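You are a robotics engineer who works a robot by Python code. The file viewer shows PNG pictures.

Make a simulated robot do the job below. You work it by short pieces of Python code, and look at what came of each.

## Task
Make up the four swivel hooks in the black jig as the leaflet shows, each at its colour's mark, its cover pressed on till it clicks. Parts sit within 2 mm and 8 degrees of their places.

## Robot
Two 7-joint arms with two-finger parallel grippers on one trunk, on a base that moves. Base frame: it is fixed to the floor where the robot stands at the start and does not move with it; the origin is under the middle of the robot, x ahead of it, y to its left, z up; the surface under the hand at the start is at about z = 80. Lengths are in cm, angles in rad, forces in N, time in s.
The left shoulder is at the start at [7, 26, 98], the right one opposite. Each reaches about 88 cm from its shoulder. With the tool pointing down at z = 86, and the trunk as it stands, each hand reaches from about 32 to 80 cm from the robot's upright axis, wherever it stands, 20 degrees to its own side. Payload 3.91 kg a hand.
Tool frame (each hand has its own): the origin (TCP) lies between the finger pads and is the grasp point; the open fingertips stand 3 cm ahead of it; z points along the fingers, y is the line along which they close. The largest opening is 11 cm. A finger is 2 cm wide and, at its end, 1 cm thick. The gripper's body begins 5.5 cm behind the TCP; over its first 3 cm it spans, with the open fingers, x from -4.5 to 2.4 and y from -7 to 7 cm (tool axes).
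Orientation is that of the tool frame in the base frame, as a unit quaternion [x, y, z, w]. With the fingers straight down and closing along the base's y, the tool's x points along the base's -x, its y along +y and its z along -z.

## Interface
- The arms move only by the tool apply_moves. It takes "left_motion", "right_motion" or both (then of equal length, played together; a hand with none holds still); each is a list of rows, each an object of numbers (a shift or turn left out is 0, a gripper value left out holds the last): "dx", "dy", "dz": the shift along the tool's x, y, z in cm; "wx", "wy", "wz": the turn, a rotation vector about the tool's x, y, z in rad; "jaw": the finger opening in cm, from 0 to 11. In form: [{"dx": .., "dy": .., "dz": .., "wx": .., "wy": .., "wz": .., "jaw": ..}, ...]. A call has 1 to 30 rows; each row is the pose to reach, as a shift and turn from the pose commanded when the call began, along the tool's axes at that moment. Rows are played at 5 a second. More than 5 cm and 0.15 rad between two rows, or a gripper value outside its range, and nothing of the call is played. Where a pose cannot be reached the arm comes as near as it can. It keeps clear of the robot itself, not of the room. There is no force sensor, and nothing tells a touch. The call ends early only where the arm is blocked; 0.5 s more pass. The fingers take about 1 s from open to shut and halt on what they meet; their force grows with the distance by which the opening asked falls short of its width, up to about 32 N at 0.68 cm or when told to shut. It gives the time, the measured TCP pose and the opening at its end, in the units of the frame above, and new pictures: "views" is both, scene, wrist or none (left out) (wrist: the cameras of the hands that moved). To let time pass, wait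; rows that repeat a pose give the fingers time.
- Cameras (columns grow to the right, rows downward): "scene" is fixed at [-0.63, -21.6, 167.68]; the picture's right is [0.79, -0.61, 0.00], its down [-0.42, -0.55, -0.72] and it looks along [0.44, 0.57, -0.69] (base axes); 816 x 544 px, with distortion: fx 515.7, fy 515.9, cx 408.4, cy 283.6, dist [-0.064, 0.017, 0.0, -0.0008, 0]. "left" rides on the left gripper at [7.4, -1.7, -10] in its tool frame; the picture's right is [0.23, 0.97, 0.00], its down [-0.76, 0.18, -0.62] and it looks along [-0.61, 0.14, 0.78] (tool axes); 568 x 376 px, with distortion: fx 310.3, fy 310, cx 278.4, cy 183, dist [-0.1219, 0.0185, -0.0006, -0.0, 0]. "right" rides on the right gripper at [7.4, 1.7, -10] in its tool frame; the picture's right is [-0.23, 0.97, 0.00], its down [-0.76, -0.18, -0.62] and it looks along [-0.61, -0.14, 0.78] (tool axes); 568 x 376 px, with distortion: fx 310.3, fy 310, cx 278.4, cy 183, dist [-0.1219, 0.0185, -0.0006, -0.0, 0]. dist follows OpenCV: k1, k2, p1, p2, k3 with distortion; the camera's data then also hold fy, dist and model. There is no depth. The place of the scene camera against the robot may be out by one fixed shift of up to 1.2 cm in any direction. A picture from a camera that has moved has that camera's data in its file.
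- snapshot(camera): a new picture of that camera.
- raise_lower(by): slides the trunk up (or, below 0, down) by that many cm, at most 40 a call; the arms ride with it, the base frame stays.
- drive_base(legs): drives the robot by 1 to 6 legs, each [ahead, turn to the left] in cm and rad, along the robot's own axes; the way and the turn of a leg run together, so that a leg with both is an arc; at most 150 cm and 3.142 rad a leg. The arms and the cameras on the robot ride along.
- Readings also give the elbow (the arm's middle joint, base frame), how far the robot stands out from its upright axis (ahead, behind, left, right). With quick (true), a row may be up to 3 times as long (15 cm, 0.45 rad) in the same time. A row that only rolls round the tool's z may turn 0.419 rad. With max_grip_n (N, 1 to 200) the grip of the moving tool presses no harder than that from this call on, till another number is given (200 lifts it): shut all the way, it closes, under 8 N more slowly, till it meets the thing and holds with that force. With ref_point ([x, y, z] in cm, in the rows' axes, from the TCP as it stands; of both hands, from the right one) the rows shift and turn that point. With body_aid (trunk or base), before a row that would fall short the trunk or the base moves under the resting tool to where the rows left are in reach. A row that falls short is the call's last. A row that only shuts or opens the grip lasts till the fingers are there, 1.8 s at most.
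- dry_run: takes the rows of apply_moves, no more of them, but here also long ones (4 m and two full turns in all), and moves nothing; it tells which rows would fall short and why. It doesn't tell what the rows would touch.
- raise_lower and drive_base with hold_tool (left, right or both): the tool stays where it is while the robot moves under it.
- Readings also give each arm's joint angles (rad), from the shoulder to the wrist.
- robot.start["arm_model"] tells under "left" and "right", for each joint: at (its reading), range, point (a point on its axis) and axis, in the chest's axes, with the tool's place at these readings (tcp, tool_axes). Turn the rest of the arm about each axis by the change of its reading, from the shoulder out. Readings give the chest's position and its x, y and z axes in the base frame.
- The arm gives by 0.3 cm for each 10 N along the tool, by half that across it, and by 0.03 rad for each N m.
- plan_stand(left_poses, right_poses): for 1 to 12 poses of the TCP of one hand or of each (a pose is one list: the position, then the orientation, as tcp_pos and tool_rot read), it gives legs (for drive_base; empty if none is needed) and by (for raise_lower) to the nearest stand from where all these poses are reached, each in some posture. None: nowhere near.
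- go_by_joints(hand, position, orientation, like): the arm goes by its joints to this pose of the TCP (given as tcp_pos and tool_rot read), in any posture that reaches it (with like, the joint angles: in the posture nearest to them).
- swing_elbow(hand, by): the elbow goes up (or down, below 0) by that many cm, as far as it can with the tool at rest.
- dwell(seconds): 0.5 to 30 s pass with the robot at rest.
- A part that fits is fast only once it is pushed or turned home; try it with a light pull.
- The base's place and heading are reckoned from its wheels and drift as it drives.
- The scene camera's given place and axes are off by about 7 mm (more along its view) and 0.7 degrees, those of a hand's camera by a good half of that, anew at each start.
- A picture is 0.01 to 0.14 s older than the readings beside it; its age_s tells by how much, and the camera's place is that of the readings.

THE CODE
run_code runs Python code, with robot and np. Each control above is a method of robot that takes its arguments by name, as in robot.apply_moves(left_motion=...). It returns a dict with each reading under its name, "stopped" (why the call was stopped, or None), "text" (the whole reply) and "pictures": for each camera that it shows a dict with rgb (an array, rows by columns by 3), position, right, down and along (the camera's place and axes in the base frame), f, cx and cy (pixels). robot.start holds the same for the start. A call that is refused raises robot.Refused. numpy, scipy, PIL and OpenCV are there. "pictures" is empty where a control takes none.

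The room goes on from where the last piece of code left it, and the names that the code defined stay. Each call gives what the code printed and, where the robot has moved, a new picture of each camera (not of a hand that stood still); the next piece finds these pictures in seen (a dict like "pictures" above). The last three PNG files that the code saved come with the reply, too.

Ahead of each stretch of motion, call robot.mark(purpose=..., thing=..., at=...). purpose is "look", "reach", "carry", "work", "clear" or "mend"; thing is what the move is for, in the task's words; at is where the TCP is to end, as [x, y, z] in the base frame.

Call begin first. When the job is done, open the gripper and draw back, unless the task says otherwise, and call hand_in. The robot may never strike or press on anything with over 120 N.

Request:
begin()

```text
The code runs in /workdir/runs/start0.
clock: 0.0
left_tcp_pos: [36.16, 51.89, 107.11]
left_tool_rot: [0.0, 1.0, 0.0, 0.0]
left_gripper_width: 11.02
left_joint angles: [-0.038, 2.56, 0.075, 1.662, -1.44, 0.983, 1.794]
left_elbow: [11.32, 46.47, 129.7]
right_tcp_pos: [45.74, 0.02, 114.76]
right_tool_rot: [0.0, 1.0, 0.0, 0.001]
right_gripper_width: 10.99
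right_joint angles: [2.845, -0.206, -2.48, 1.264, -0.469, 1.513, -2.922]
right_elbow: [20.29, -16.14, 132.62]
trunk travel left (down, up): [-49.0, 45.0]
robot x, y, heading: [-0.1, 0.24, 0.002]
stands out: [50.3, 28.4, 59.0, 32.7]
chest position: [-0.09, 0.08, 97.83]
chest axes: [[1.0, 0.0, -0.0001], [0.0, 1.0, -0.0002], [0.0001, 0.0002, 1.0]]
at 0 s; pictures: scene, right, left
```

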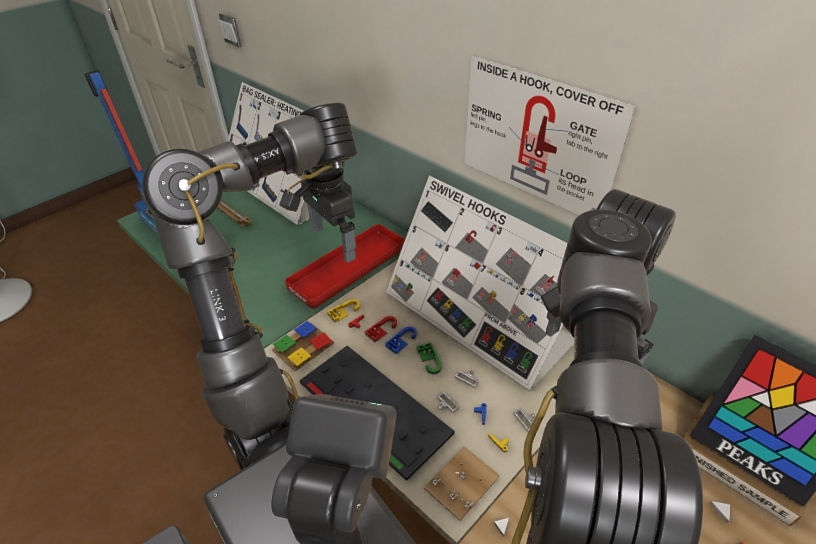

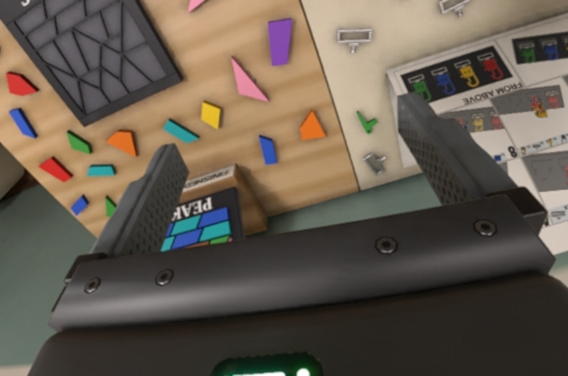

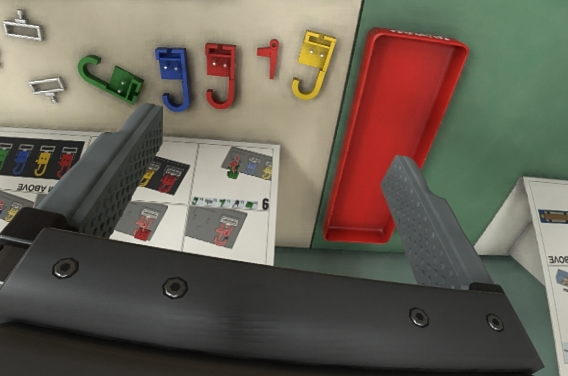

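```python
import cv2, os
from PIL import Image
print(robot.start.keys())
P=robot.start['pictures']
for k,v in P.items():
    print(k,{a:(b if a!='rgb' else b.shape) for a,b in v.items()})
print(robot.start['arm_model'])
def crop(img,box,s,name):
    x0,y0,x1,y1=box
    c=cv2.resize(img[y0:y1,x0:x1],None,fx=s,fy=s,interpolation=cv2.INTER_CUBIC)
    Image.fromarray(c).save(name)
crop(P['scene']['rgb'],(380,165,590,395),5,'a.png')
crop(P['scene']['rgb'],(260,280,560,544),4,'b.png')
crop(P['scene']['rgb'],(450,45,650,225),5,'c.png')
```

```text
dict_keys(['stopped', 'text', 'clock', 'left_tcp_pos', 'left_tool_rot', 'left_gripper_width', 'left_joint angles', 'left_elbow', 'right_tcp_pos', 'right_tool_rot', 'right_gripper_width', 'right_joint angles', 'right_elbow', 'trunk travel left (down, up)', 'robot x, y, heading', 'stands out', 'chest position', 'chest axes', 'pictures', 'arm_model'])
scene {'position': array([ -0.63, -21.6 , 167.68]), 'right': array([ 0.7923, -0.6102,  0.    ]), 'down': array([-0.4221, -0.5481, -0.7221]), 'along': array([ 0.4406,  0.5721, -0.6918]), 'f': 515.7, 'cx': 408.4, 'cy': 283.6, 'fy': 515.9, 'dist': array([-0.064 ,  0.017 ,  0.    , -0.0008,  0.    ]), 'model': 'radial', 'age_s': 0.04, 'rgb': (544, 816, 3)}
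right {'position': array([ 38.32,   1.81, 124.87]), 'right': array([2.272e-01, 9.739e-01, 2.000e-04]), 'down': array([ 0.7626, -0.178 ,  0.6219]), 'along': array([ 0.6057, -0.1411, -0.7831]), 'f': 310.3, 'cx': 278.4, 'cy': 183.0, 'fy': 310.0, 'dist': array([-0.1219,  0.0185, -0.0006, -0.    ,  0.    ]), 'model': 'radial', 'age_s': 0.048, 'rgb': (376, 568, 3)}
left {'position': array([ 28.87,  50.31, 117.18]), 'right': array([-0.2265,  0.974 ,  0.0018]), 'down': array([0.7625, 0.1762, 0.6225]), 'along': array([ 0.6059,  0.1423, -0.7826]), 'f': 310.3, 'cx': 278.4, 'cy': 183.0, 'fy': 310.0, 'dist': array([-0.1219,  0.0185, -0.0006, -0.    ,  0.    ]), 'model': 'radial', 'age_s': 0.019, 'rgb': (376, 568, 3)}
{'left': {'at': [-0.0391, 2.56005, 0.07575, 1.66138, -1.4392, 0.98227, 1.79367], 'range': [[-1.15192, 2.96706], [-0.40143, 2.56563], [-2.56563, 2.56563], [0.03491, 2.51327], [-1.46608, 1.46608], [-2.00713, 2.00713], [-3.00197, 3.00197]], 'point': [[6.99, 18.76, 0.01], [6.99, 25.99, 0.01], [7.36, 32.23, 9.49], [11.31, 46.58, 31.62], [34.69, 45.64, 32.51], [36.12, 51.93, 28.21], [36.12, 51.93, 22.71]], 'axis': [[0.0, -1.0, -0.0002], [0.9992, 0.0, -0.0389], [-0.0325, -0.5492, -0.8351], [0.0542, 0.8333, -0.5501], [-0.1227, -0.5412, -0.8319], [-0.9753, 0.2211, 0.0], [0.0, -0.0002, 1.0]], 'slides': [False, False, False, False, False, False, False], 'tcp': [36.12, 51.94, 9.21], 'tool_axes': [[-1.0, -0.0001, 0.0], [-0.0001, 1.0, 0.0002], [0.0, 0.0002, -1.0]]}, 'right': {'at': [2.84489, -0.20508, -2.48029, 1.26379, -0.46862, 1.51355, -2.92238], 'range': [[-1.15192, 2.96706], [-0.40143, 2.56563], [-2.56563, 2.56563], [0.03491, 2.51327], [-1.46608, 1.46608], [-2.00713, 2.00713], [-3.00197, 3.00197]], 'point': [[6.99, -18.8, 0.0], [6.99, -26.04, 0.0], [10.24, -23.73, 10.63], [20.04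, -16.47, 34.35], [38.11, -1.7, 36.26], [45.67, -0.02, 35.82], [45.67, -0.02, 30.32]], 'axis': [[0.0, -1.0, -0.0002], [0.9563, 0.0001, -0.2922], [0.2861, 0.2035, 0.9363], [-0.6343, 0.7727, 0.0259], [0.0557, 0.0123, 0.9984], [-0.2176, 0.976, 0.0001], [0.0001, 0.0001, -1.0]], 'slides': [False, False, False, False, False, False, False], 'tcp': [45.67, -0.02, 16.82], 'tool_axes': [[-1.0, -0.0001, -0.0001], [-0.0001, 1.0, 0.0001], [0.0001, 0.0001, -1.0]]}}
at 0 s; pictures: a.png, b.png, c.png
```

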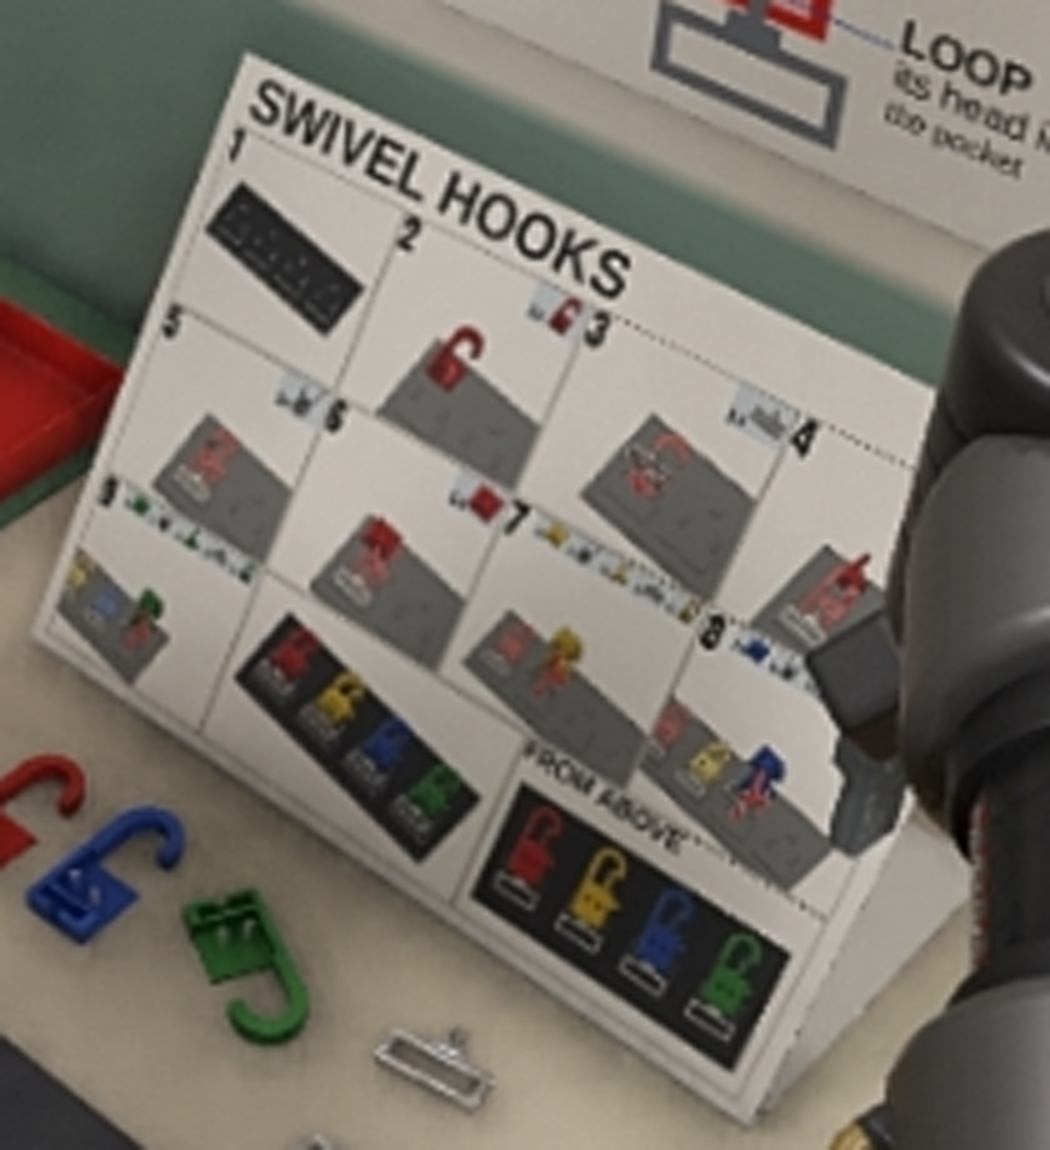

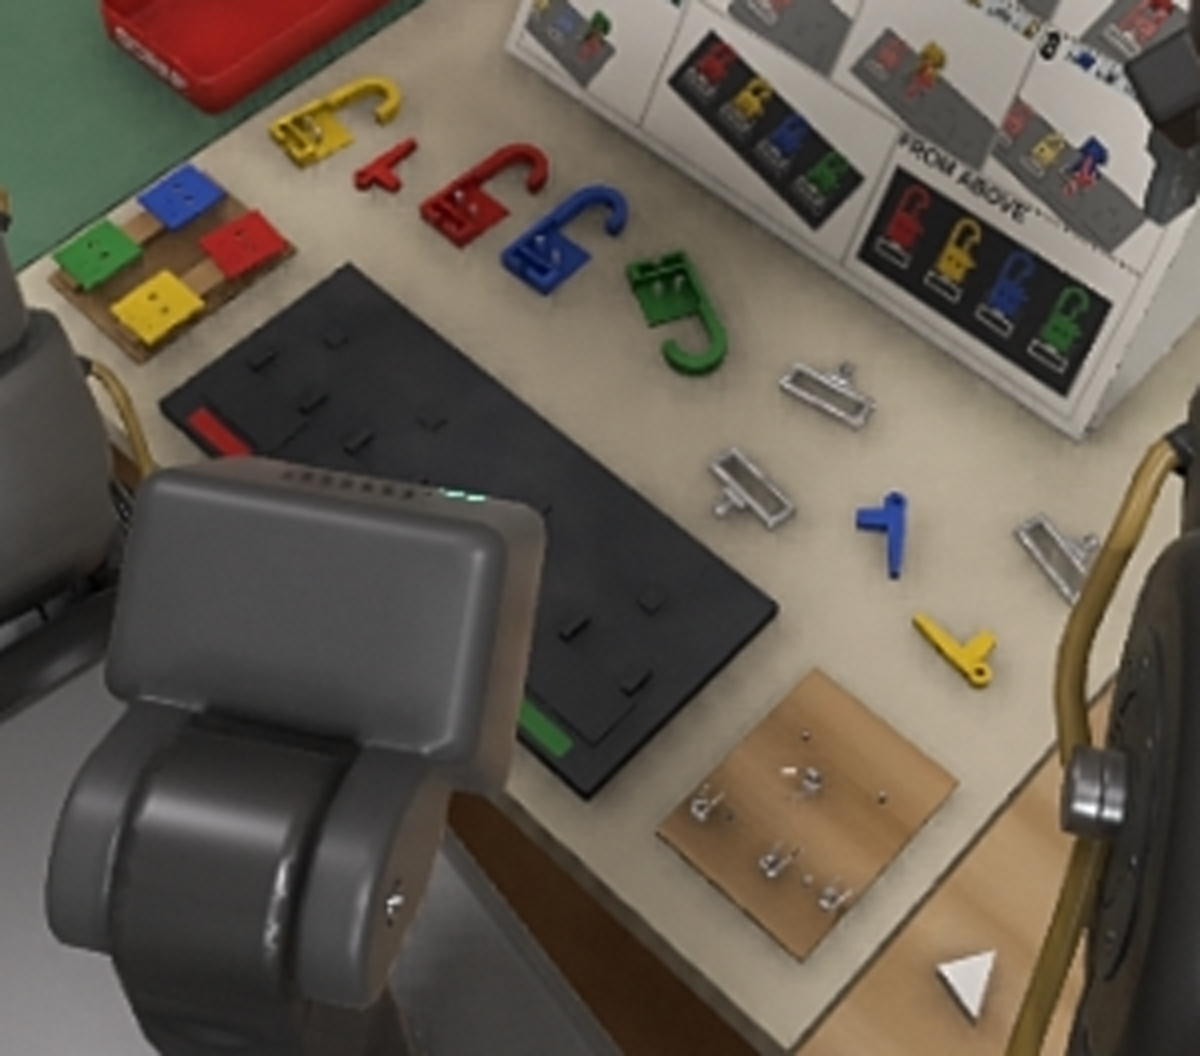

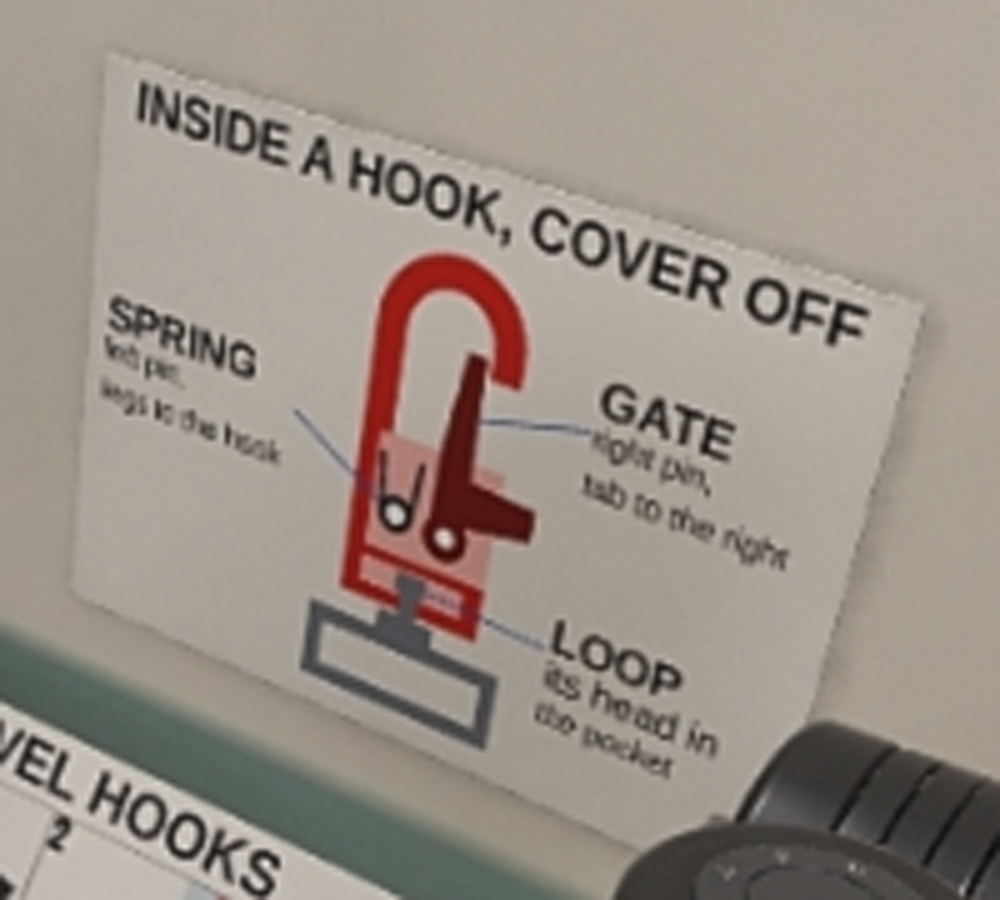

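```python
from scipy.spatial.transform import Rotation as Rot
def camR(p): return np.array([p['right'],p['down'],p['along']])
def Kof(p): return np.array([[p['f'],0,p['cx']],[0,p['fy'],p['cy']],[0,0,1.]])
def proj(p,X):
    X=np.atleast_2d(np.array(X,float))
    c=(X-p['position'])@camR(p).T
    x=c[:,0]/c[:,2];y=c[:,1]/c[:,2]
    k1,k2,p1,p2,k3=p['dist']
    r2=x*x+y*y
    f=1+k1*r2+k2*r2**2+k3*r2**3
    xd=x*f+2*p1*x*y+p2*(r2+2*x*x); yd=y*f+p1*(r2+2*y*y)+2*p2*x*y
    return np.stack([p['f']*xd+p['cx'],p['fy']*yd+p['cy']],1)
def ray(p,uv):
    uv=np.atleast_2d(np.array(uv,float))
    n=cv2.undistortPointsIter(uv.reshape(-1,1,2),Kof(p),np.array(p['dist'],float),None,None,(cv2.TERM_CRITERIA_COUNT|cv2.TERM_CRITERIA_EPS,50,1e-9)).reshape(-1,2)
    d=np.c_[n,np.ones(len(n))]@camR(p)
    return d/np.linalg.norm(d,axis=1,keepdims=True)
def onz(p,uv,z):
    d=ray(p,uv); t=(z-p['position'][2])/d[:,2]
    return p['position']+d*t[:,None]
def ortho(p,xr,yr,z,s):
    # top view: up = +x, right = -y ; s px per cm
    xs=np.arange(xr[1],xr[0],-1/s); ys=np.arange(yr[1],yr[0],-1/s)
    X,Y=np.meshgrid(xs,ys,indexing='ij')
    uv=proj(p,np.c_[X.ravel(),Y.ravel(),np.full(X.size,z)]).astype(np.float32)
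    return cv2.remap(p['rgb'],uv[:,0].reshape(X.shape),uv[:,1].reshape(X.shape),cv2.INTER_CUBIC)
def grid(im,xr,yr,s,step=5,col=(0,255,255),alpha=.35):
    o=im.copy()
    for x in np.arange(np.ceil(xr[0]/step)*step,xr[1],step):
        r=int(round((xr[1]-x)*s)); cv2.line(o,(0,r),(im.shape[1],r),col,1)
    for y in np.arange(np.ceil(yr[0]/step)*step,yr[1],step):
        c=int(round((yr[1]-y)*s)); cv2.line(o,(c,0),(c,im.shape[0]),col,1)
    o=cv2.addWeighted(o,alpha,im,1-alpha,0)
    for x in np.arange(np.ceil(xr[0]/step)*step,xr[1],step):
        r=int(round((xr[1]-x)*s)); cv2.putText(o,'%g'%round(x,2),(2,r-2),0,.45,col,1)
    for y in np.arange(np.ceil(yr[0]/step)*step,yr[1],step):
        c=int(round((yr[1]-y)*s)); cv2.putText(o,'%g'%round(y,2),(c+2,12),0,.45,col,1)
    return o
def save(im,n): Image.fromarray(im).save(n)
xr,yr=(15,70),(-10,60)
save(grid(ortho(P['scene'],xr,yr,80,18),xr,yr,18),'a.png')
crop(P['left']['rgb'],(0,0,360,260),4,'b.png')
crop(P['right']['rgb'],(300,0,568,260),4,'c.png')
```

```text
at 0 s; pictures: a.png, b.png, c.png
```

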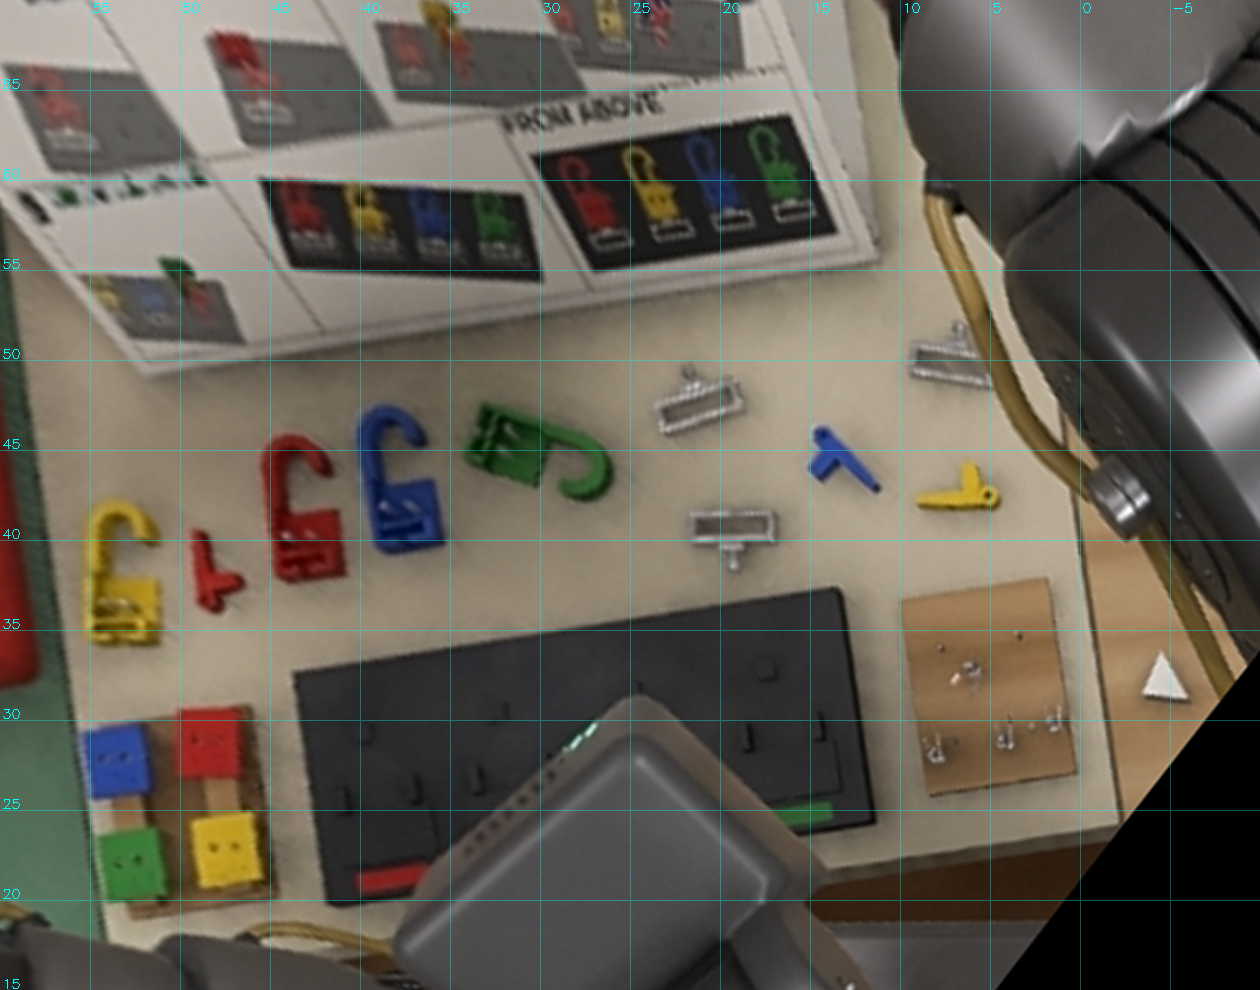

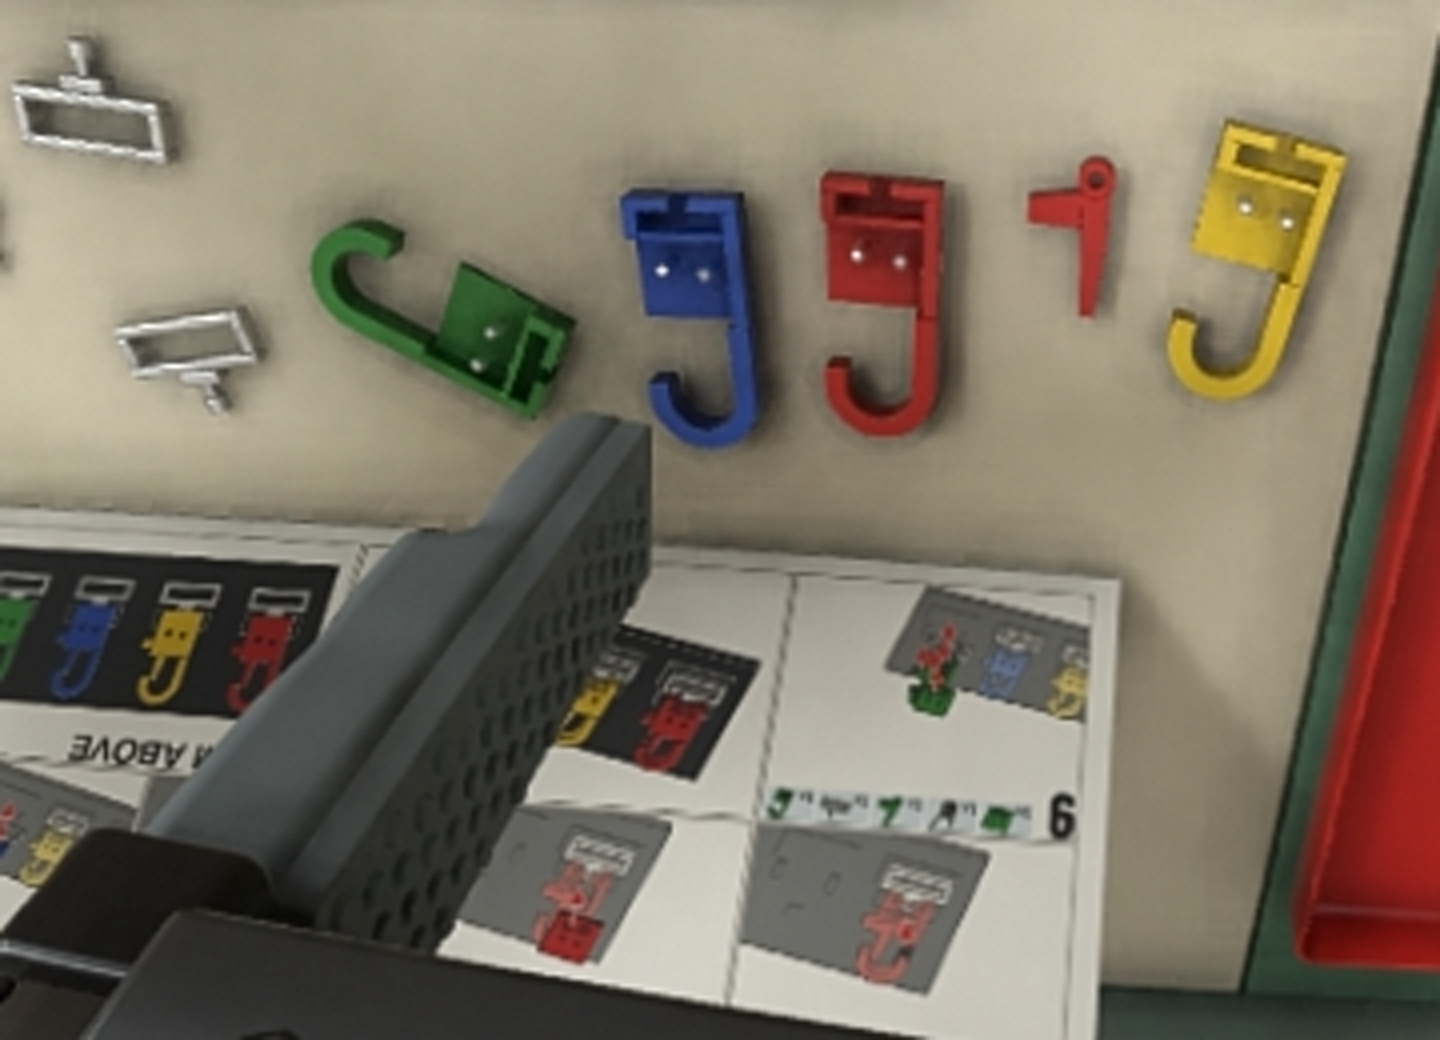

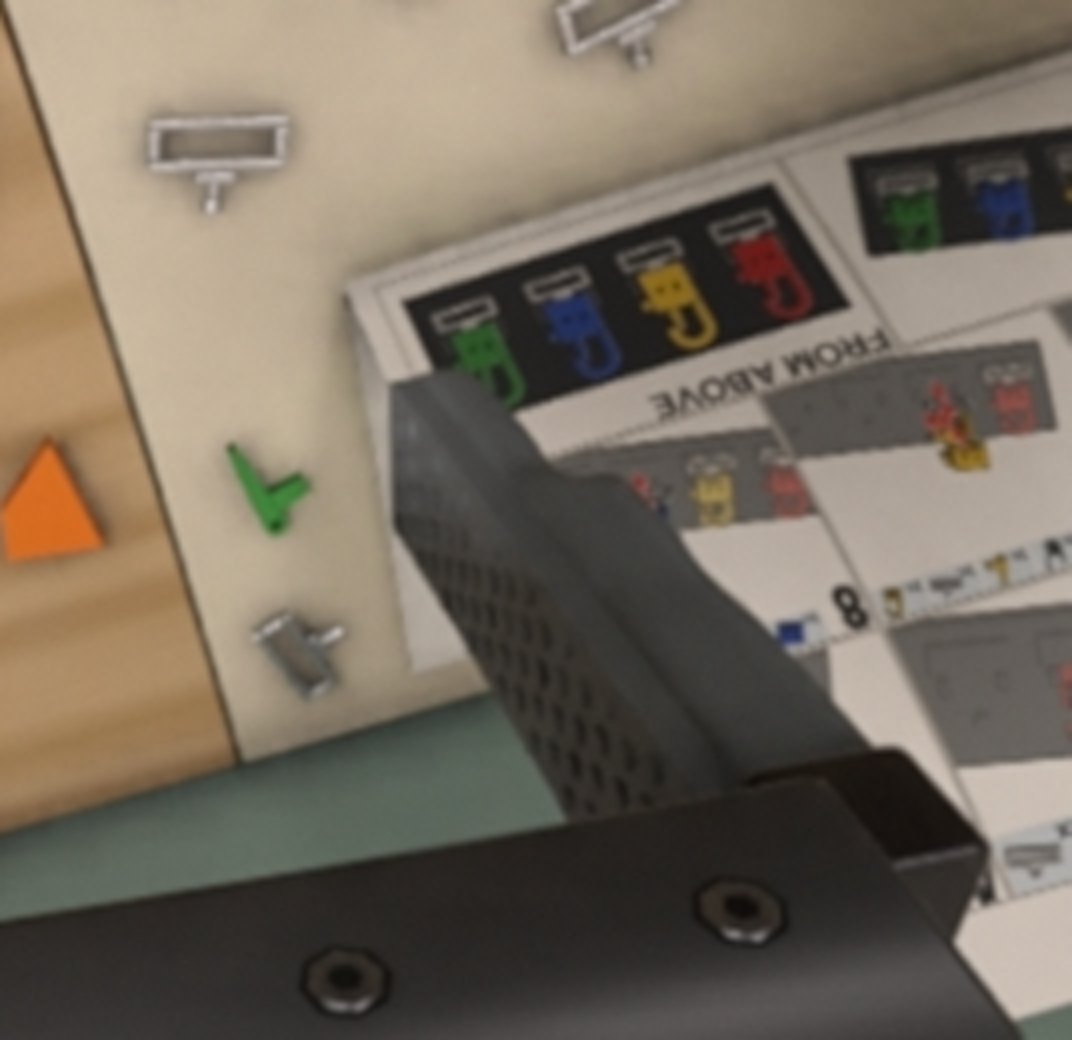

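```python
xr,yr=(30,75),(-5,60)
save(grid(ortho(P['left'],xr,yr,80,18),xr,yr,18),'a.png')
save(grid(ortho(P['right'],xr,yr,80,18),xr,yr,18),'b.png')
AM=robot.start['arm_model']
def fk(hand,q,chest=np.array([-0.09,0.08,97.83]),CR=np.eye(3),allp=False):
    m=AM[hand]; T=np.eye(4); pts=[]
    for i in range(7):
        a=np.array(m['axis'][i]); a=a/np.linalg.norm(a); p=np.array(m['point'][i])
        pts.append((T@np.r_[p,1])[:3])
        R=Rot.from_rotvec(a*(q[i]-m['at'][i])).as_matrix()
        Ti=np.eye(4);Ti[:3,:3]=R;Ti[:3,3]=p-R@p
        T=T@Ti
    pos=(T@np.r_[m['tcp'],1])[:3]; R=T[:3,:3]@np.array(m['tool_axes']).T
    if allp: return CR@pos+chest,CR@R,np.array(pts)@CR.T+chest
    return CR@pos+chest,CR@R
def Rdown(yaw): return Rot.from_euler('z',yaw,degrees=True).as_matrix()@np.diag([-1.,1,-1])
def pose7(p,yaw): return [float(x) for x in list(p)+list(Rot.from_matrix(Rdown(yaw)).as_quat())]
for name,L in dict(jig=[pose7((26,39,83.5),9),pose7((29,17,83.5),9)],
    allp=[pose7((26,39,83.5),9),pose7((29,17,83.5),9),pose7((22,53,83.5),9),pose7((36,53,83.5),0),pose7((29,4,83.5),9),pose7((50,6,83.5),9)]).items():
    print(name,robot.plan_stand(left_poses=L)['text'])
    print(name,robot.plan_stand(right_poses=L)['text'])
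```

```text
jig legs: [[-7.5, 0.0]]
by: 0.0
jig legs: [[0.0, -1.571], [-7.5, 0.0], [0.0, 2.094]]
by: 0.0
allp legs: [[-7.5, 0.0]]
by: 0.0
allp legs: [[0.0, -1.405], [-45.62, 0.0], [0.0, 1.405]]
by: -10.0
at 0 s; pictures: scene, a.png, b.png
```

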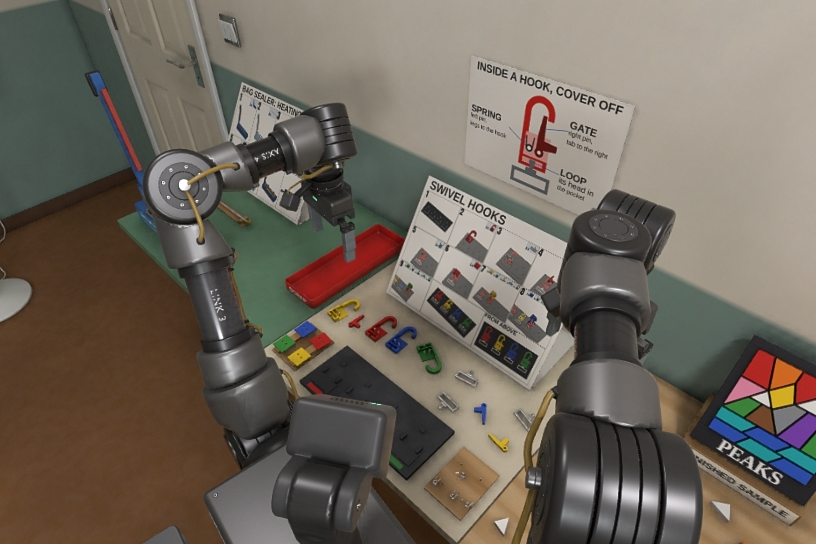

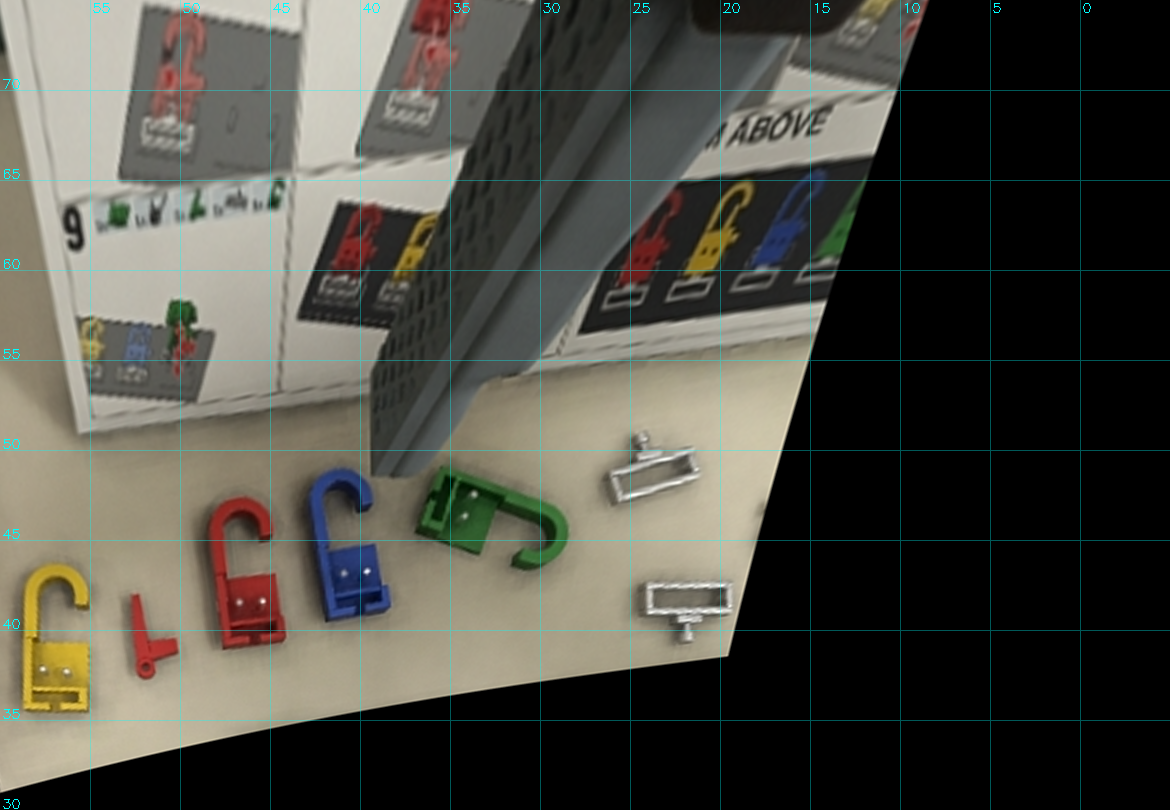

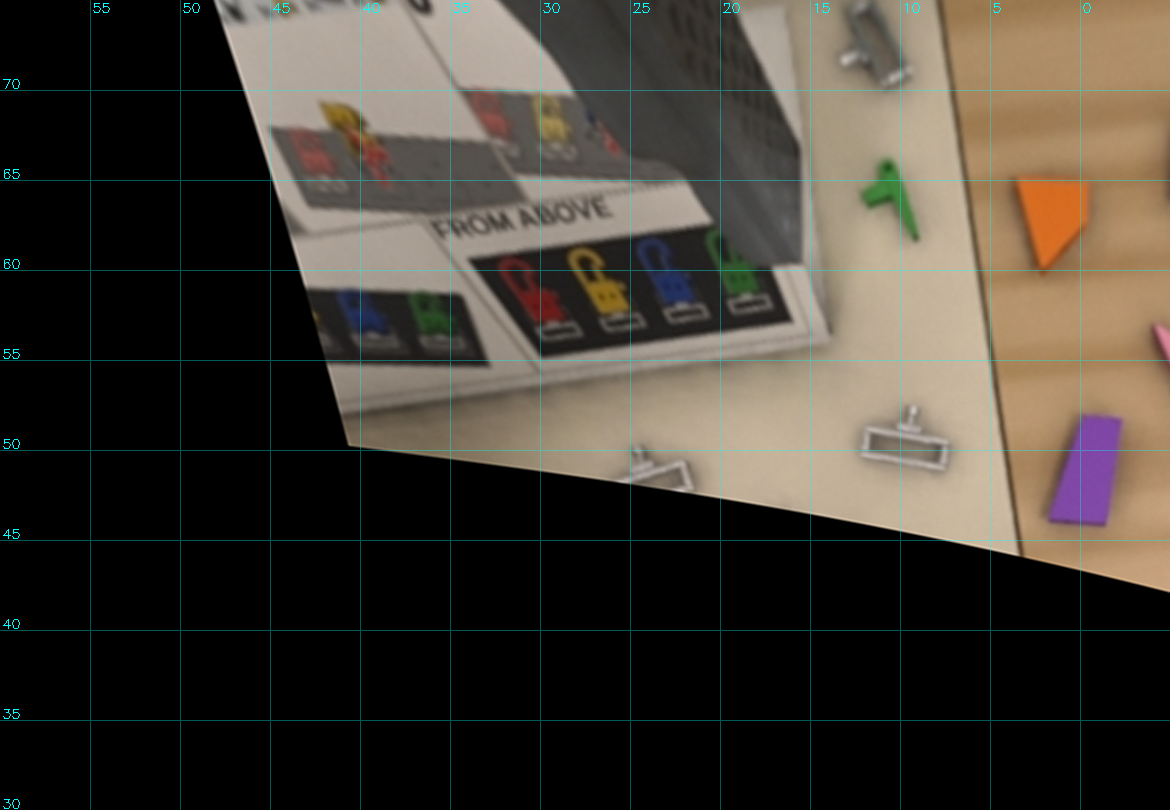

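```python
from scipy.optimize import least_squares
def ik(hand,p,R,chest,q0,CR=np.eye(3),w=0.02,margin=0.05):
    rg=np.array(AM[hand]['range']); lo=rg[:,0]+margin; hi=rg[:,1]-margin; mid=rg.mean(1); half=(rg[:,1]-rg[:,0])/2
    def f(q):
        a,B=fk(hand,q,chest,CR)
        return np.r_[a-p,20*Rot.from_matrix(B@R.T).as_rotvec(),w*((q-mid)/half)**3]
    s=least_squares(f,np.clip(q0,lo+1e-3,hi-1e-3),bounds=(lo,hi),max_nfev=60)
    return s.x,np.linalg.norm(s.fun[:6]),np.min(np.minimum(s.x-rg[:,0],rg[:,1]-s.x))
q0=np.array(robot.start['left_joint angles'])
tg={'red':(27.5,42),'green':(30.5,20),'covG':(23,55.5),'spr':(30,7),'bodY':(37,57),'loop3':(50,10),'gateG':(64,10.5),'loop4':(72.5,11.5)}
for back in (0,8,15):
  for up in (-10,0,12):
    ch=np.array([-back,0,97.83+up]); s=''
    for k,v in tg.items():
        q,e,m=ik('left',np.r_[v,83.5],Rdown(9),ch,q0,w=0.3)
        s+=f' {k}:{e:.1f}/{m:.2f}'
    print(back,up,s)
```

```text
0 -10  red:0.1/0.05 green:10.0/0.05 covG:0.0/0.16 spr:16.6/0.05 bodY:0.0/0.21 loop3:10.1/0.05 gateG:13.1/0.05 loop4:16.3/0.05
0 0  red:2.4/0.05 green:10.7/0.05 covG:0.0/0.20 spr:16.8/0.05 bodY:0.0/0.37 loop3:10.3/0.05 gateG:13.2/0.05 loop4:16.6/0.05
0 12  red:1.8/0.05 green:8.9/0.05 covG:0.0/0.21 spr:15.1/0.05 bodY:0.0/0.54 loop3:12.2/0.05 gateG:15.9/0.05 loop4:19.4/0.05
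8 -10  red:0.0/0.23 green:6.4/0.05 covG:0.0/0.21 spr:13.7/0.05 bodY:0.0/0.16 loop3:11.4/0.05 gateG:16.6/0.05 loop4:20.5/0.05
8 0  red:0.0/0.16 green:7.6/0.05 covG:0.0/0.37 spr:14.0/0.05 bodY:0.0/0.31 loop3:11.4/0.05 gateG:16.8/0.05 loop4:21.0/0.05
8 12  red:0.0/0.18 green:7.4/0.05 covG:0.0/0.38 spr:14.1/0.05 bodY:0.0/0.36 loop3:14.0/0.05 gateG:19.7/0.05 loop4:23.9/0.05
15 -10  red:0.0/0.17 green:4.2/0.05 covG:0.0/0.21 spr:12.3/0.05 bodY:0.0/0.05 loop3:13.7/0.05 gateG:20.1/0.05 loop4:24.6/0.05
15 0  red:0.0/0.27 green:4.7/0.05 covG:0.0/0.36 spr:12.5/0.05 bodY:0.0/0.20 loop3:13.9/0.05 gateG:20.6/0.05 loop4:25.3/0.05
15 12  red:0.0/0.27 green:6.0/0.05 covG:0.0/0.52 spr:13.8/0.05 bodY:0.0/0.16 loop3:16.6/0.05 gateG:23.5/0.05 loop4:28.3/0.05
at 0 s; pictures: none, as the robot has not moved
```

```python
import time
def fkJ(hand,q):
    m=AM[hand]; Rr=np.eye(3); t=np.zeros(3); ax=[];pt=[]
    for i in range(7):
        a=np.array(m['axis'][i]); a=a/np.linalg.norm(a); p=np.array(m['point'][i])
        ax.append(Rr@a); pt.append(Rr@p+t)
        th=q[i]-m['at'][i]; K=np.array([[0,-a[2],a[1]],[a[2],0,-a[0]],[-a[1],a[0],0]])
        R=np.eye(3)+np.sin(th)*K+(1-np.cos(th))*K@K
        t=t+Rr@(p-R@p); Rr=Rr@R
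    pos=Rr@np.array(m['tcp'])+t; ax=np.array(ax);pt=np.array(pt)
    J=np.vstack([np.cross(ax,pos-pt).T,ax.T])
    return pos,Rr@np.array(m['tool_axes']).T,J,pt
def ik2(hand,p,R,q,n=60):
    rg=np.array(AM[hand]['range']); mid=rg.mean(1); half=(rg[:,1]-rg[:,0])/2
    q=q.copy(); W=np.diag([1,1,1,25,25,25.])
    for it in range(n):
        a,B,J,pt=fkJ(hand,q)
        e=W@np.r_[p-a,Rot.from_matrix(R@B.T).as_rotvec()]; J=W@J
        Ji=J.T@np.linalg.inv(J@J.T+np.eye(6)*(2. if it<n-10 else .1))
        dq=Ji@e
        if it<n-8:
            z=-0.3*((q-mid)/half)**7
            dq+=z-Ji@(J@z)
        dq*=min(1,0.4/np.abs(dq).max())
        q=np.clip(q+dq,rg[:,0]+.01,rg[:,1]-.01)
    a,B,J,pt=fkJ(hand,q)
    e=np.linalg.norm(W@np.r_[p-a,Rot.from_matrix(R@B.T).as_rotvec()])
    return q,e,np.min(np.minimum(q-rg[:,0],rg[:,1]-q)),pt[3]
rng=np.random.default_rng(0)
def multi(hand,p,R,N=14):
    rg=np.array(AM[hand]['range']); out=[]
    for i in range(N):
        q,e,m,el=ik2(hand,p,R,rng.uniform(rg[:,0],rg[:,1]))
        if e<0.2 and not any(np.abs(q-o[0]).max()<0.6 for o in out): out.append((q,m,el))
    return out
np.set_printoptions(precision=2,suppress=True,linewidth=170)
for back in (8,):
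  for k,v in tg.items():
    for hand in ('left','right'):
        for q,m,el in multi(hand,np.r_[v,83.5]-np.array([-back,0,97.83]),Rdown(9),N=20):
            print(back,k,hand,q,round(m,2),el)
```

```text
8 red left [-0.33  2.24  0.29  2.35 -1.03  0.36  2.82] 0.16 [17.56 55.03 22.07]
8 red left [ 2.25 -0.23  1.91  2.35  0.98  0.36  2.76] 0.16 [36.73 20.22 22.91]
8 red left [ 2.51  1.15 -2.27  2.35 -1.46  0.37  2.83] 0.01 [19.06 59.5  13.18]
8 green left [ 2.21  0.54 -1.93  2.37 -1.16  0.36 -2.74] 0.14 [34.96 42.83 19.4 ]
8 covG left [ 0.09  2.15 -0.27  2.14 -1.11  0.39  2.28] 0.35 [ 8.16 58.17 20.13]
8 covG left [2.3  0.15 1.81 2.15 0.87 0.42 2.51] 0.36 [35.05 34.43 24.16]
8 spr left [ 2.19  0.17 -1.86  2.21 -1.06  0.38 -2.51] 0.31 [38.32 29.61 21.17]
8 spr right [ 2.31 -0.22 -1.98  1.86 -0.8   0.53 -2.73] 0.18 [ 34.59 -15.06  23.65]
8 bodY left [-0.51  2.24  0.17  1.67 -1.07  0.53  2.2 ] 0.33 [21.31 55.34 19.39]
8 bodY left [2.37 0.24 2.25 1.72 0.58 0.64 2.84] 0.16 [33.64 37.36 24.55]
8 loop3 left [ 2.    0.13 -1.96  1.38 -1.34  0.48  2.94] 0.06 [41.89 28.12 14.83]
8 gateG left [ 1.52 -0.3  -0.21  0.24  0.79 -1.84 -0.31] 0.11 [43.12 14.37  1.26]
at 0 s; pictures: none, as the robot has not moved
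```

```python
def o2w(c,r,xr,yr,s): return np.array([xr[1]-r/s, yr[1]-c/s])
S=P['scene']
# (scene ortho px) , (hand ortho px)
pairs=[((734,567),(686,638)),((689,372),(642,437)),((216,606),(146,668)),((199,533),(135,596)),((148,376),(78,433)),((879,261),(832,342)),((960,327),(912,412))]
uv=[];W=[]
for a,b in pairs:
    w=o2w(*a,(15,70),(-10,60),18); uv.append(proj(S,[*w,80])[0]); W.append([*o2w(*b,(30,75),(-5,60),18),80])
uv=np.array(uv);W=np.array(W)
def adj(p,x):
    q=dict(p); R=Rot.from_rotvec(x[3:6]).as_matrix()
    q['position']=p['position']+x[:3]
    for k in('right','down','along'): q[k]=R@p[k]
    return q
s=least_squares(lambda x:np.r_[(proj(adj(S,x),W)-uv).ravel()/1.0,x[:3]/1.0,x[3:]/0.012],np.zeros(6))
print(s.x[:3],np.degrees(s.x[3:]),s.fun[:14])
S2=adj(S,s.x); Sadj=s.x
xr,yr=(15,70),(-5,62)
save(grid(ortho(S2,xr,yr,80,18),xr,yr,18),'a.png')
# leaflet: bottom edge
A=onz(S2,[(386,293)],80)[0];B=onz(S2,[(531,390)],80)[0];print(A,B)
e=(B-A)/np.linalg.norm(B-A)
d=ray(S2,[(429.5,175.5)])[0]; t=((A-S2['position'])@e)/(d@e); print('top-left',S2['position']+t*d)
print('leaflet back foot (right cam)',onz(P['right'],[(300+412/4,668/4)],80), 'wall',onz(P['right'],[(300+240/4,765/4),(300+480/4,698/4)],80))
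print('left cam', onz(P['left'],[(312,247),(275,246)],80))
for z in (20,30,40): print('base corner',z,onz(S2,[(205,497),(375,487),(430,540)],z))
```

```text
[ 0.38  0.71 -0.43] [ 1.49  0.12 -0.58] [ 1.32  0.16  1.93 -0.42 -0.23 -0.64  0.06  0.41 -0.28 -0.59 -1.08  0.41 -1.73  0.47]
[50.69 55.28 80.  ] [56.64 13.46 80.  ]
top-left [ 66.08  57.47 106.  ]
leaflet back foot (right cam) [[74.55 16.52 80.  ]] wall [[78.51  8.39 80.  ]
 [77.04 19.76 80.  ]]
left cam [[70.99 66.55 80.  ]
 [72.22 59.82 80.  ]]
base corner 20 [[-8.02 71.06 20.  ]
 [33.61 42.42 20.  ]
 [36.52 20.37 20.  ]]
base corner 30 [[-7.5  64.81 30.  ]
 [31.31 38.12 30.  ]
 [34.02 17.56 30.  ]]
base corner 40 [[-6.97 58.57 40.  ]
 [29.01 33.82 40.  ]
 [31.52 14.76 40.  ]]
at 0 s; pictures: a.png
```

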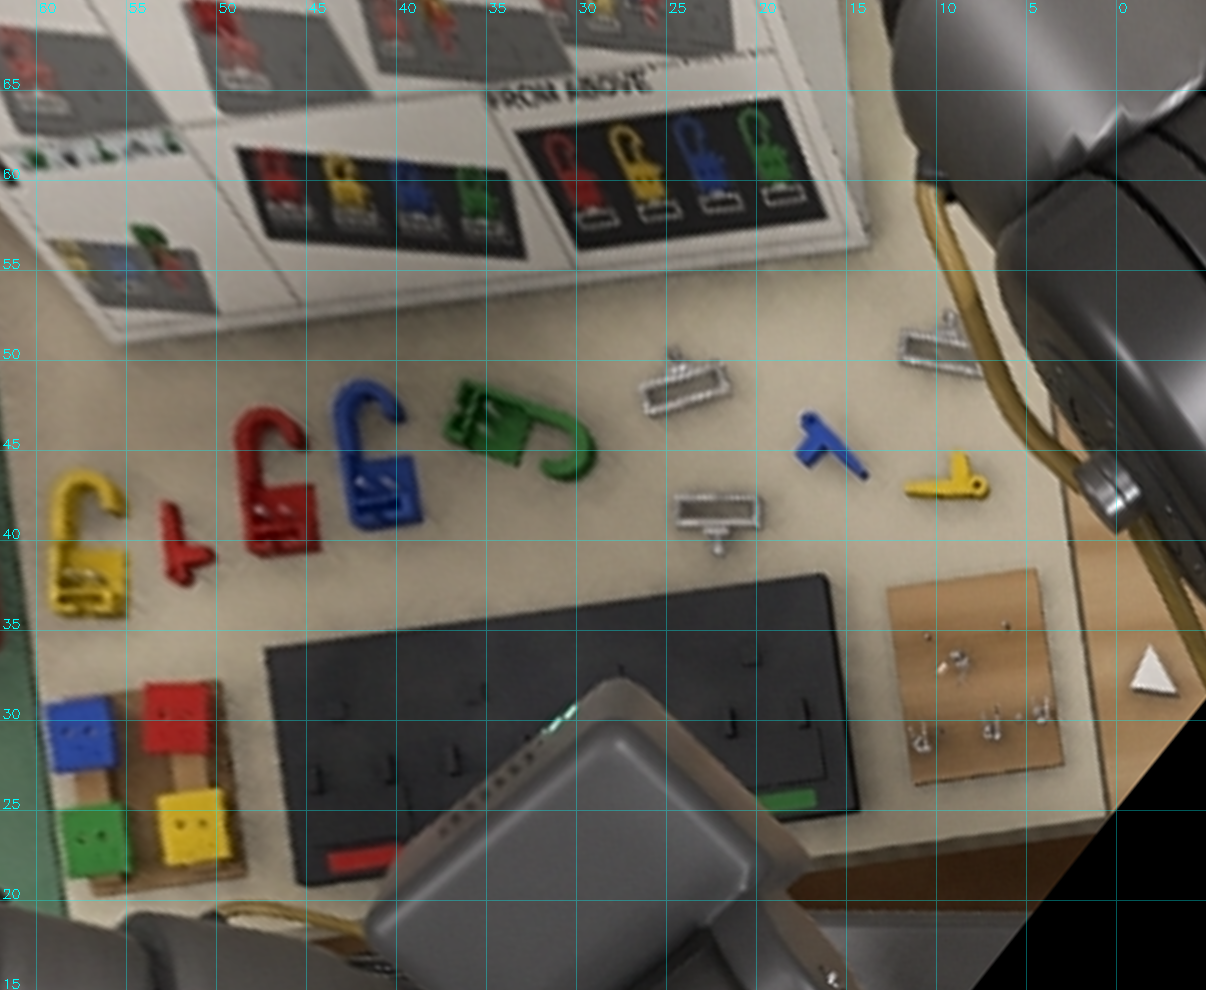

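```python
def Rz(a): return Rot.from_euler('z',a,degrees=True).as_matrix()
poses={'red':(26,42,-172),'green':(29,19.5,-172),'greenG':(29,18,-82),'redG':(26,40,-82),'redF':(26,42,8),'greenF':(29,19.5,8),'covG':(23,56,-172),'spr':(29,7,-172),'sprS':(29,7,-82),'bodY':(36.5,57,-180),'loop3':(50,10,-188),'gateY':(44.5,8.5,3)}
def evalstand(sx,sy,h,up):
    R=Rz(h); b=np.array([sx,sy,97.83+up])-R@np.array([7,26,0.])
    out={}
    for k,(x,y,yaw) in poses.items():
        best=None
        for q7 in (0,2.0,-2.0):
            qi=np.array([-0.2,2.25,0.1,1.9,-1.05,0.5,q7])
            q,e,m,el=ik2('left',R.T@(np.array([x,y,83.5])-b),R.T@Rdown(yaw),qi,n=40)
            sc=m if e<0.2 else -e
            if best is None or sc>best: best=sc
            if sc>0.1: break
        out[k]=best
    return b,out
t=time.time()
print(list(poses))
for sx,sy in ((-5,17),(-3,10),(-7,24)):
  for h in (-25,-40,-55):
    for up in (0,10):
        b,o=evalstand(sx,sy,h,up); print(sx,sy,h,up,b,np.array(list(o.values())))
print(time.time()-t)
```

```text
['red', 'green', 'greenG', 'redG', 'redF', 'greenF', 'covG', 'spr', 'sprS', 'bodY', 'loop3', 'gateY']
-5 17 -25 0 [-22.33  -3.61  97.83] [ 0.33  0.22  0.21  0.34  0.35 -2.37  0.3   0.14  0.14  0.43 -0.86  0.09]
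-5 17 -25 10 [-22.33  -3.61 107.83] [ 0.44  0.22  0.22  0.39  0.44 -2.4   0.46  0.11  0.11  0.61  0.01  0.05]
-5 17 -40 0 [-27.07   1.58  97.83] [ 0.23  0.22  0.21  0.24  0.24 -2.36  0.17  0.27  0.27  0.42  0.16  0.14]
-5 17 -40 10 [-27.07   1.58 107.83] [ 0.38  0.22  0.22  0.39  0.4  -2.4   0.3   0.27  0.27  0.58  0.19  0.09]
-5 17 -55 0 [-30.31   7.82  97.83] [ 0.07  0.22  0.21  0.08  0.07 -2.36 -1.31  0.27  0.27  0.32  0.31  0.14]
-5 17 -55 10 [-30.31   7.82 107.83] [ 0.2   0.22  0.22  0.22  0.21 -2.38  0.12  0.27  0.27  0.44  0.39  0.12]
-3 10 -25 0 [-20.33 -10.61  97.83] [ 0.3   0.19  0.18  0.3   0.31 -0.26  0.33  0.14  0.14  0.49  0.12  0.19]
-3 10 -25 10 [-20.33 -10.61 107.83] [0.47 0.19 0.18 0.48 0.49 0.01 0.48 0.15 0.15 0.64 0.14 0.14]
-3 10 -40 0 [-25.07  -5.42  97.83] [ 0.17  0.19  0.18  0.18  0.18 -0.26  0.19  0.14  0.14  0.5   0.27  0.19]
-3 10 -40 10 [-25.07  -5.42 107.83] [0.32 0.19 0.18 0.32 0.32 0.01 0.31 0.15 0.15 0.64 0.33 0.16]
-3 10 -55 0 [-28.31   0.82  97.83] [-0.9   0.19  0.18 -0.62 -0.73 -0.27  0.01  0.14  0.14  0.39  0.38  0.19]
-3 10 -55 10 [-28.31   0.82 107.83] [0.13 0.19 0.18 0.14 0.12 0.01 0.11 0.15 0.15 0.48 0.53 0.19]
-7 24 -25 0 [-24.33   3.39  97.83] [ 0.35  0.23  0.21  0.32  0.33  0.05  0.31  0.01  0.01  0.4  -8.64 -3.23]
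-7 24 -25 10 [-24.33   3.39 107.83] [ 0.35  0.22  0.19  0.32  0.33  0.06  0.48 -0.8  -0.79  0.57 -7.82 -3.94]
-7 24 -40 0 [-29.07   8.58  97.83] [0.29 0.3  0.31 0.31 0.31 0.05 0.19 0.17 0.17 0.4  0.01 0.14]
-7 24 -40 10 [-29.07   8.58 107.83] [0.35 0.3  0.31 0.32 0.33 0.06 0.34 0.16 0.16 0.57 0.05 0.04]
-7 24 -55 0 [-32.31  14.82  97.83] [0.16 0.3  0.31 0.18 0.17 0.06 0.01 0.31 0.31 0.31 0.2  0.14]
-7 24 -55 10 [-32.31  14.82 107.83] [0.31 0.3  0.31 0.32 0.33 0.07 0.15 0.35 0.35 0.45 0.19 0.09]
11.783241748809814
at 0 s; pictures: none, as the robot has not moved
```

```python
LOG=[]   # left pictures with their readings
def keep(r,tag=''):
    global last
    last=r
    if 'left' in r.get('pictures',{}):
        p=dict(r['pictures']['left']); p['tcp']=np.array(r['left_tcp_pos']); p['R']=Rot.from_quat(r['left_tool_rot']).as_matrix(); p['jaw']=r['left_gripper_width']; p['tag']=tag; p['q']=np.array(r['left_joint angles'])
        LOG.append(p); return p
keep(robot.start,'start')
robot.mark(purpose='reach',thing='red hook body',at=[33,18,107])
r=robot.drive_base(legs=[[-17.5,0],[-12,-0.73]])
print(r['text']); last=r
```

```text
clock: 3.5
left_tcp_pos: [33.31, 19.85, 107.19]
left_tool_rot: [0.348, 0.937, 0.0, 0.0]
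left_gripper_width: 11.02
left_joint angles: [-0.038, 2.56, 0.073, 1.66, -1.44, 0.983, 1.791]
left_elbow: [10.84, 31.79, 129.52]
right_tcp_pos: [6.68, -25.62, 114.67]
right_tool_rot: [0.349, 0.937, 0.0, 0.0]
right_gripper_width: 10.99
right_joint angles: [2.845, -0.204, -2.48, 1.265, -0.468, 1.513, -2.922]
right_elbow: [-23.57, -21.45, 132.31]
trunk travel left (down, up): [-49.0, 45.0]
robot x, y, heading: [-27.89, 4.13, -0.713]
stands out: [50.2, 28.4, 59.1, 32.7]
chest position: [-27.99, 4.14, 98.0]
chest axes: [[0.7574, -0.653, -0.0001], [0.653, 0.7574, -0.0007], [0.0005, 0.0005, 1.0]]
at 4 s; pictures: scene, right, left
```

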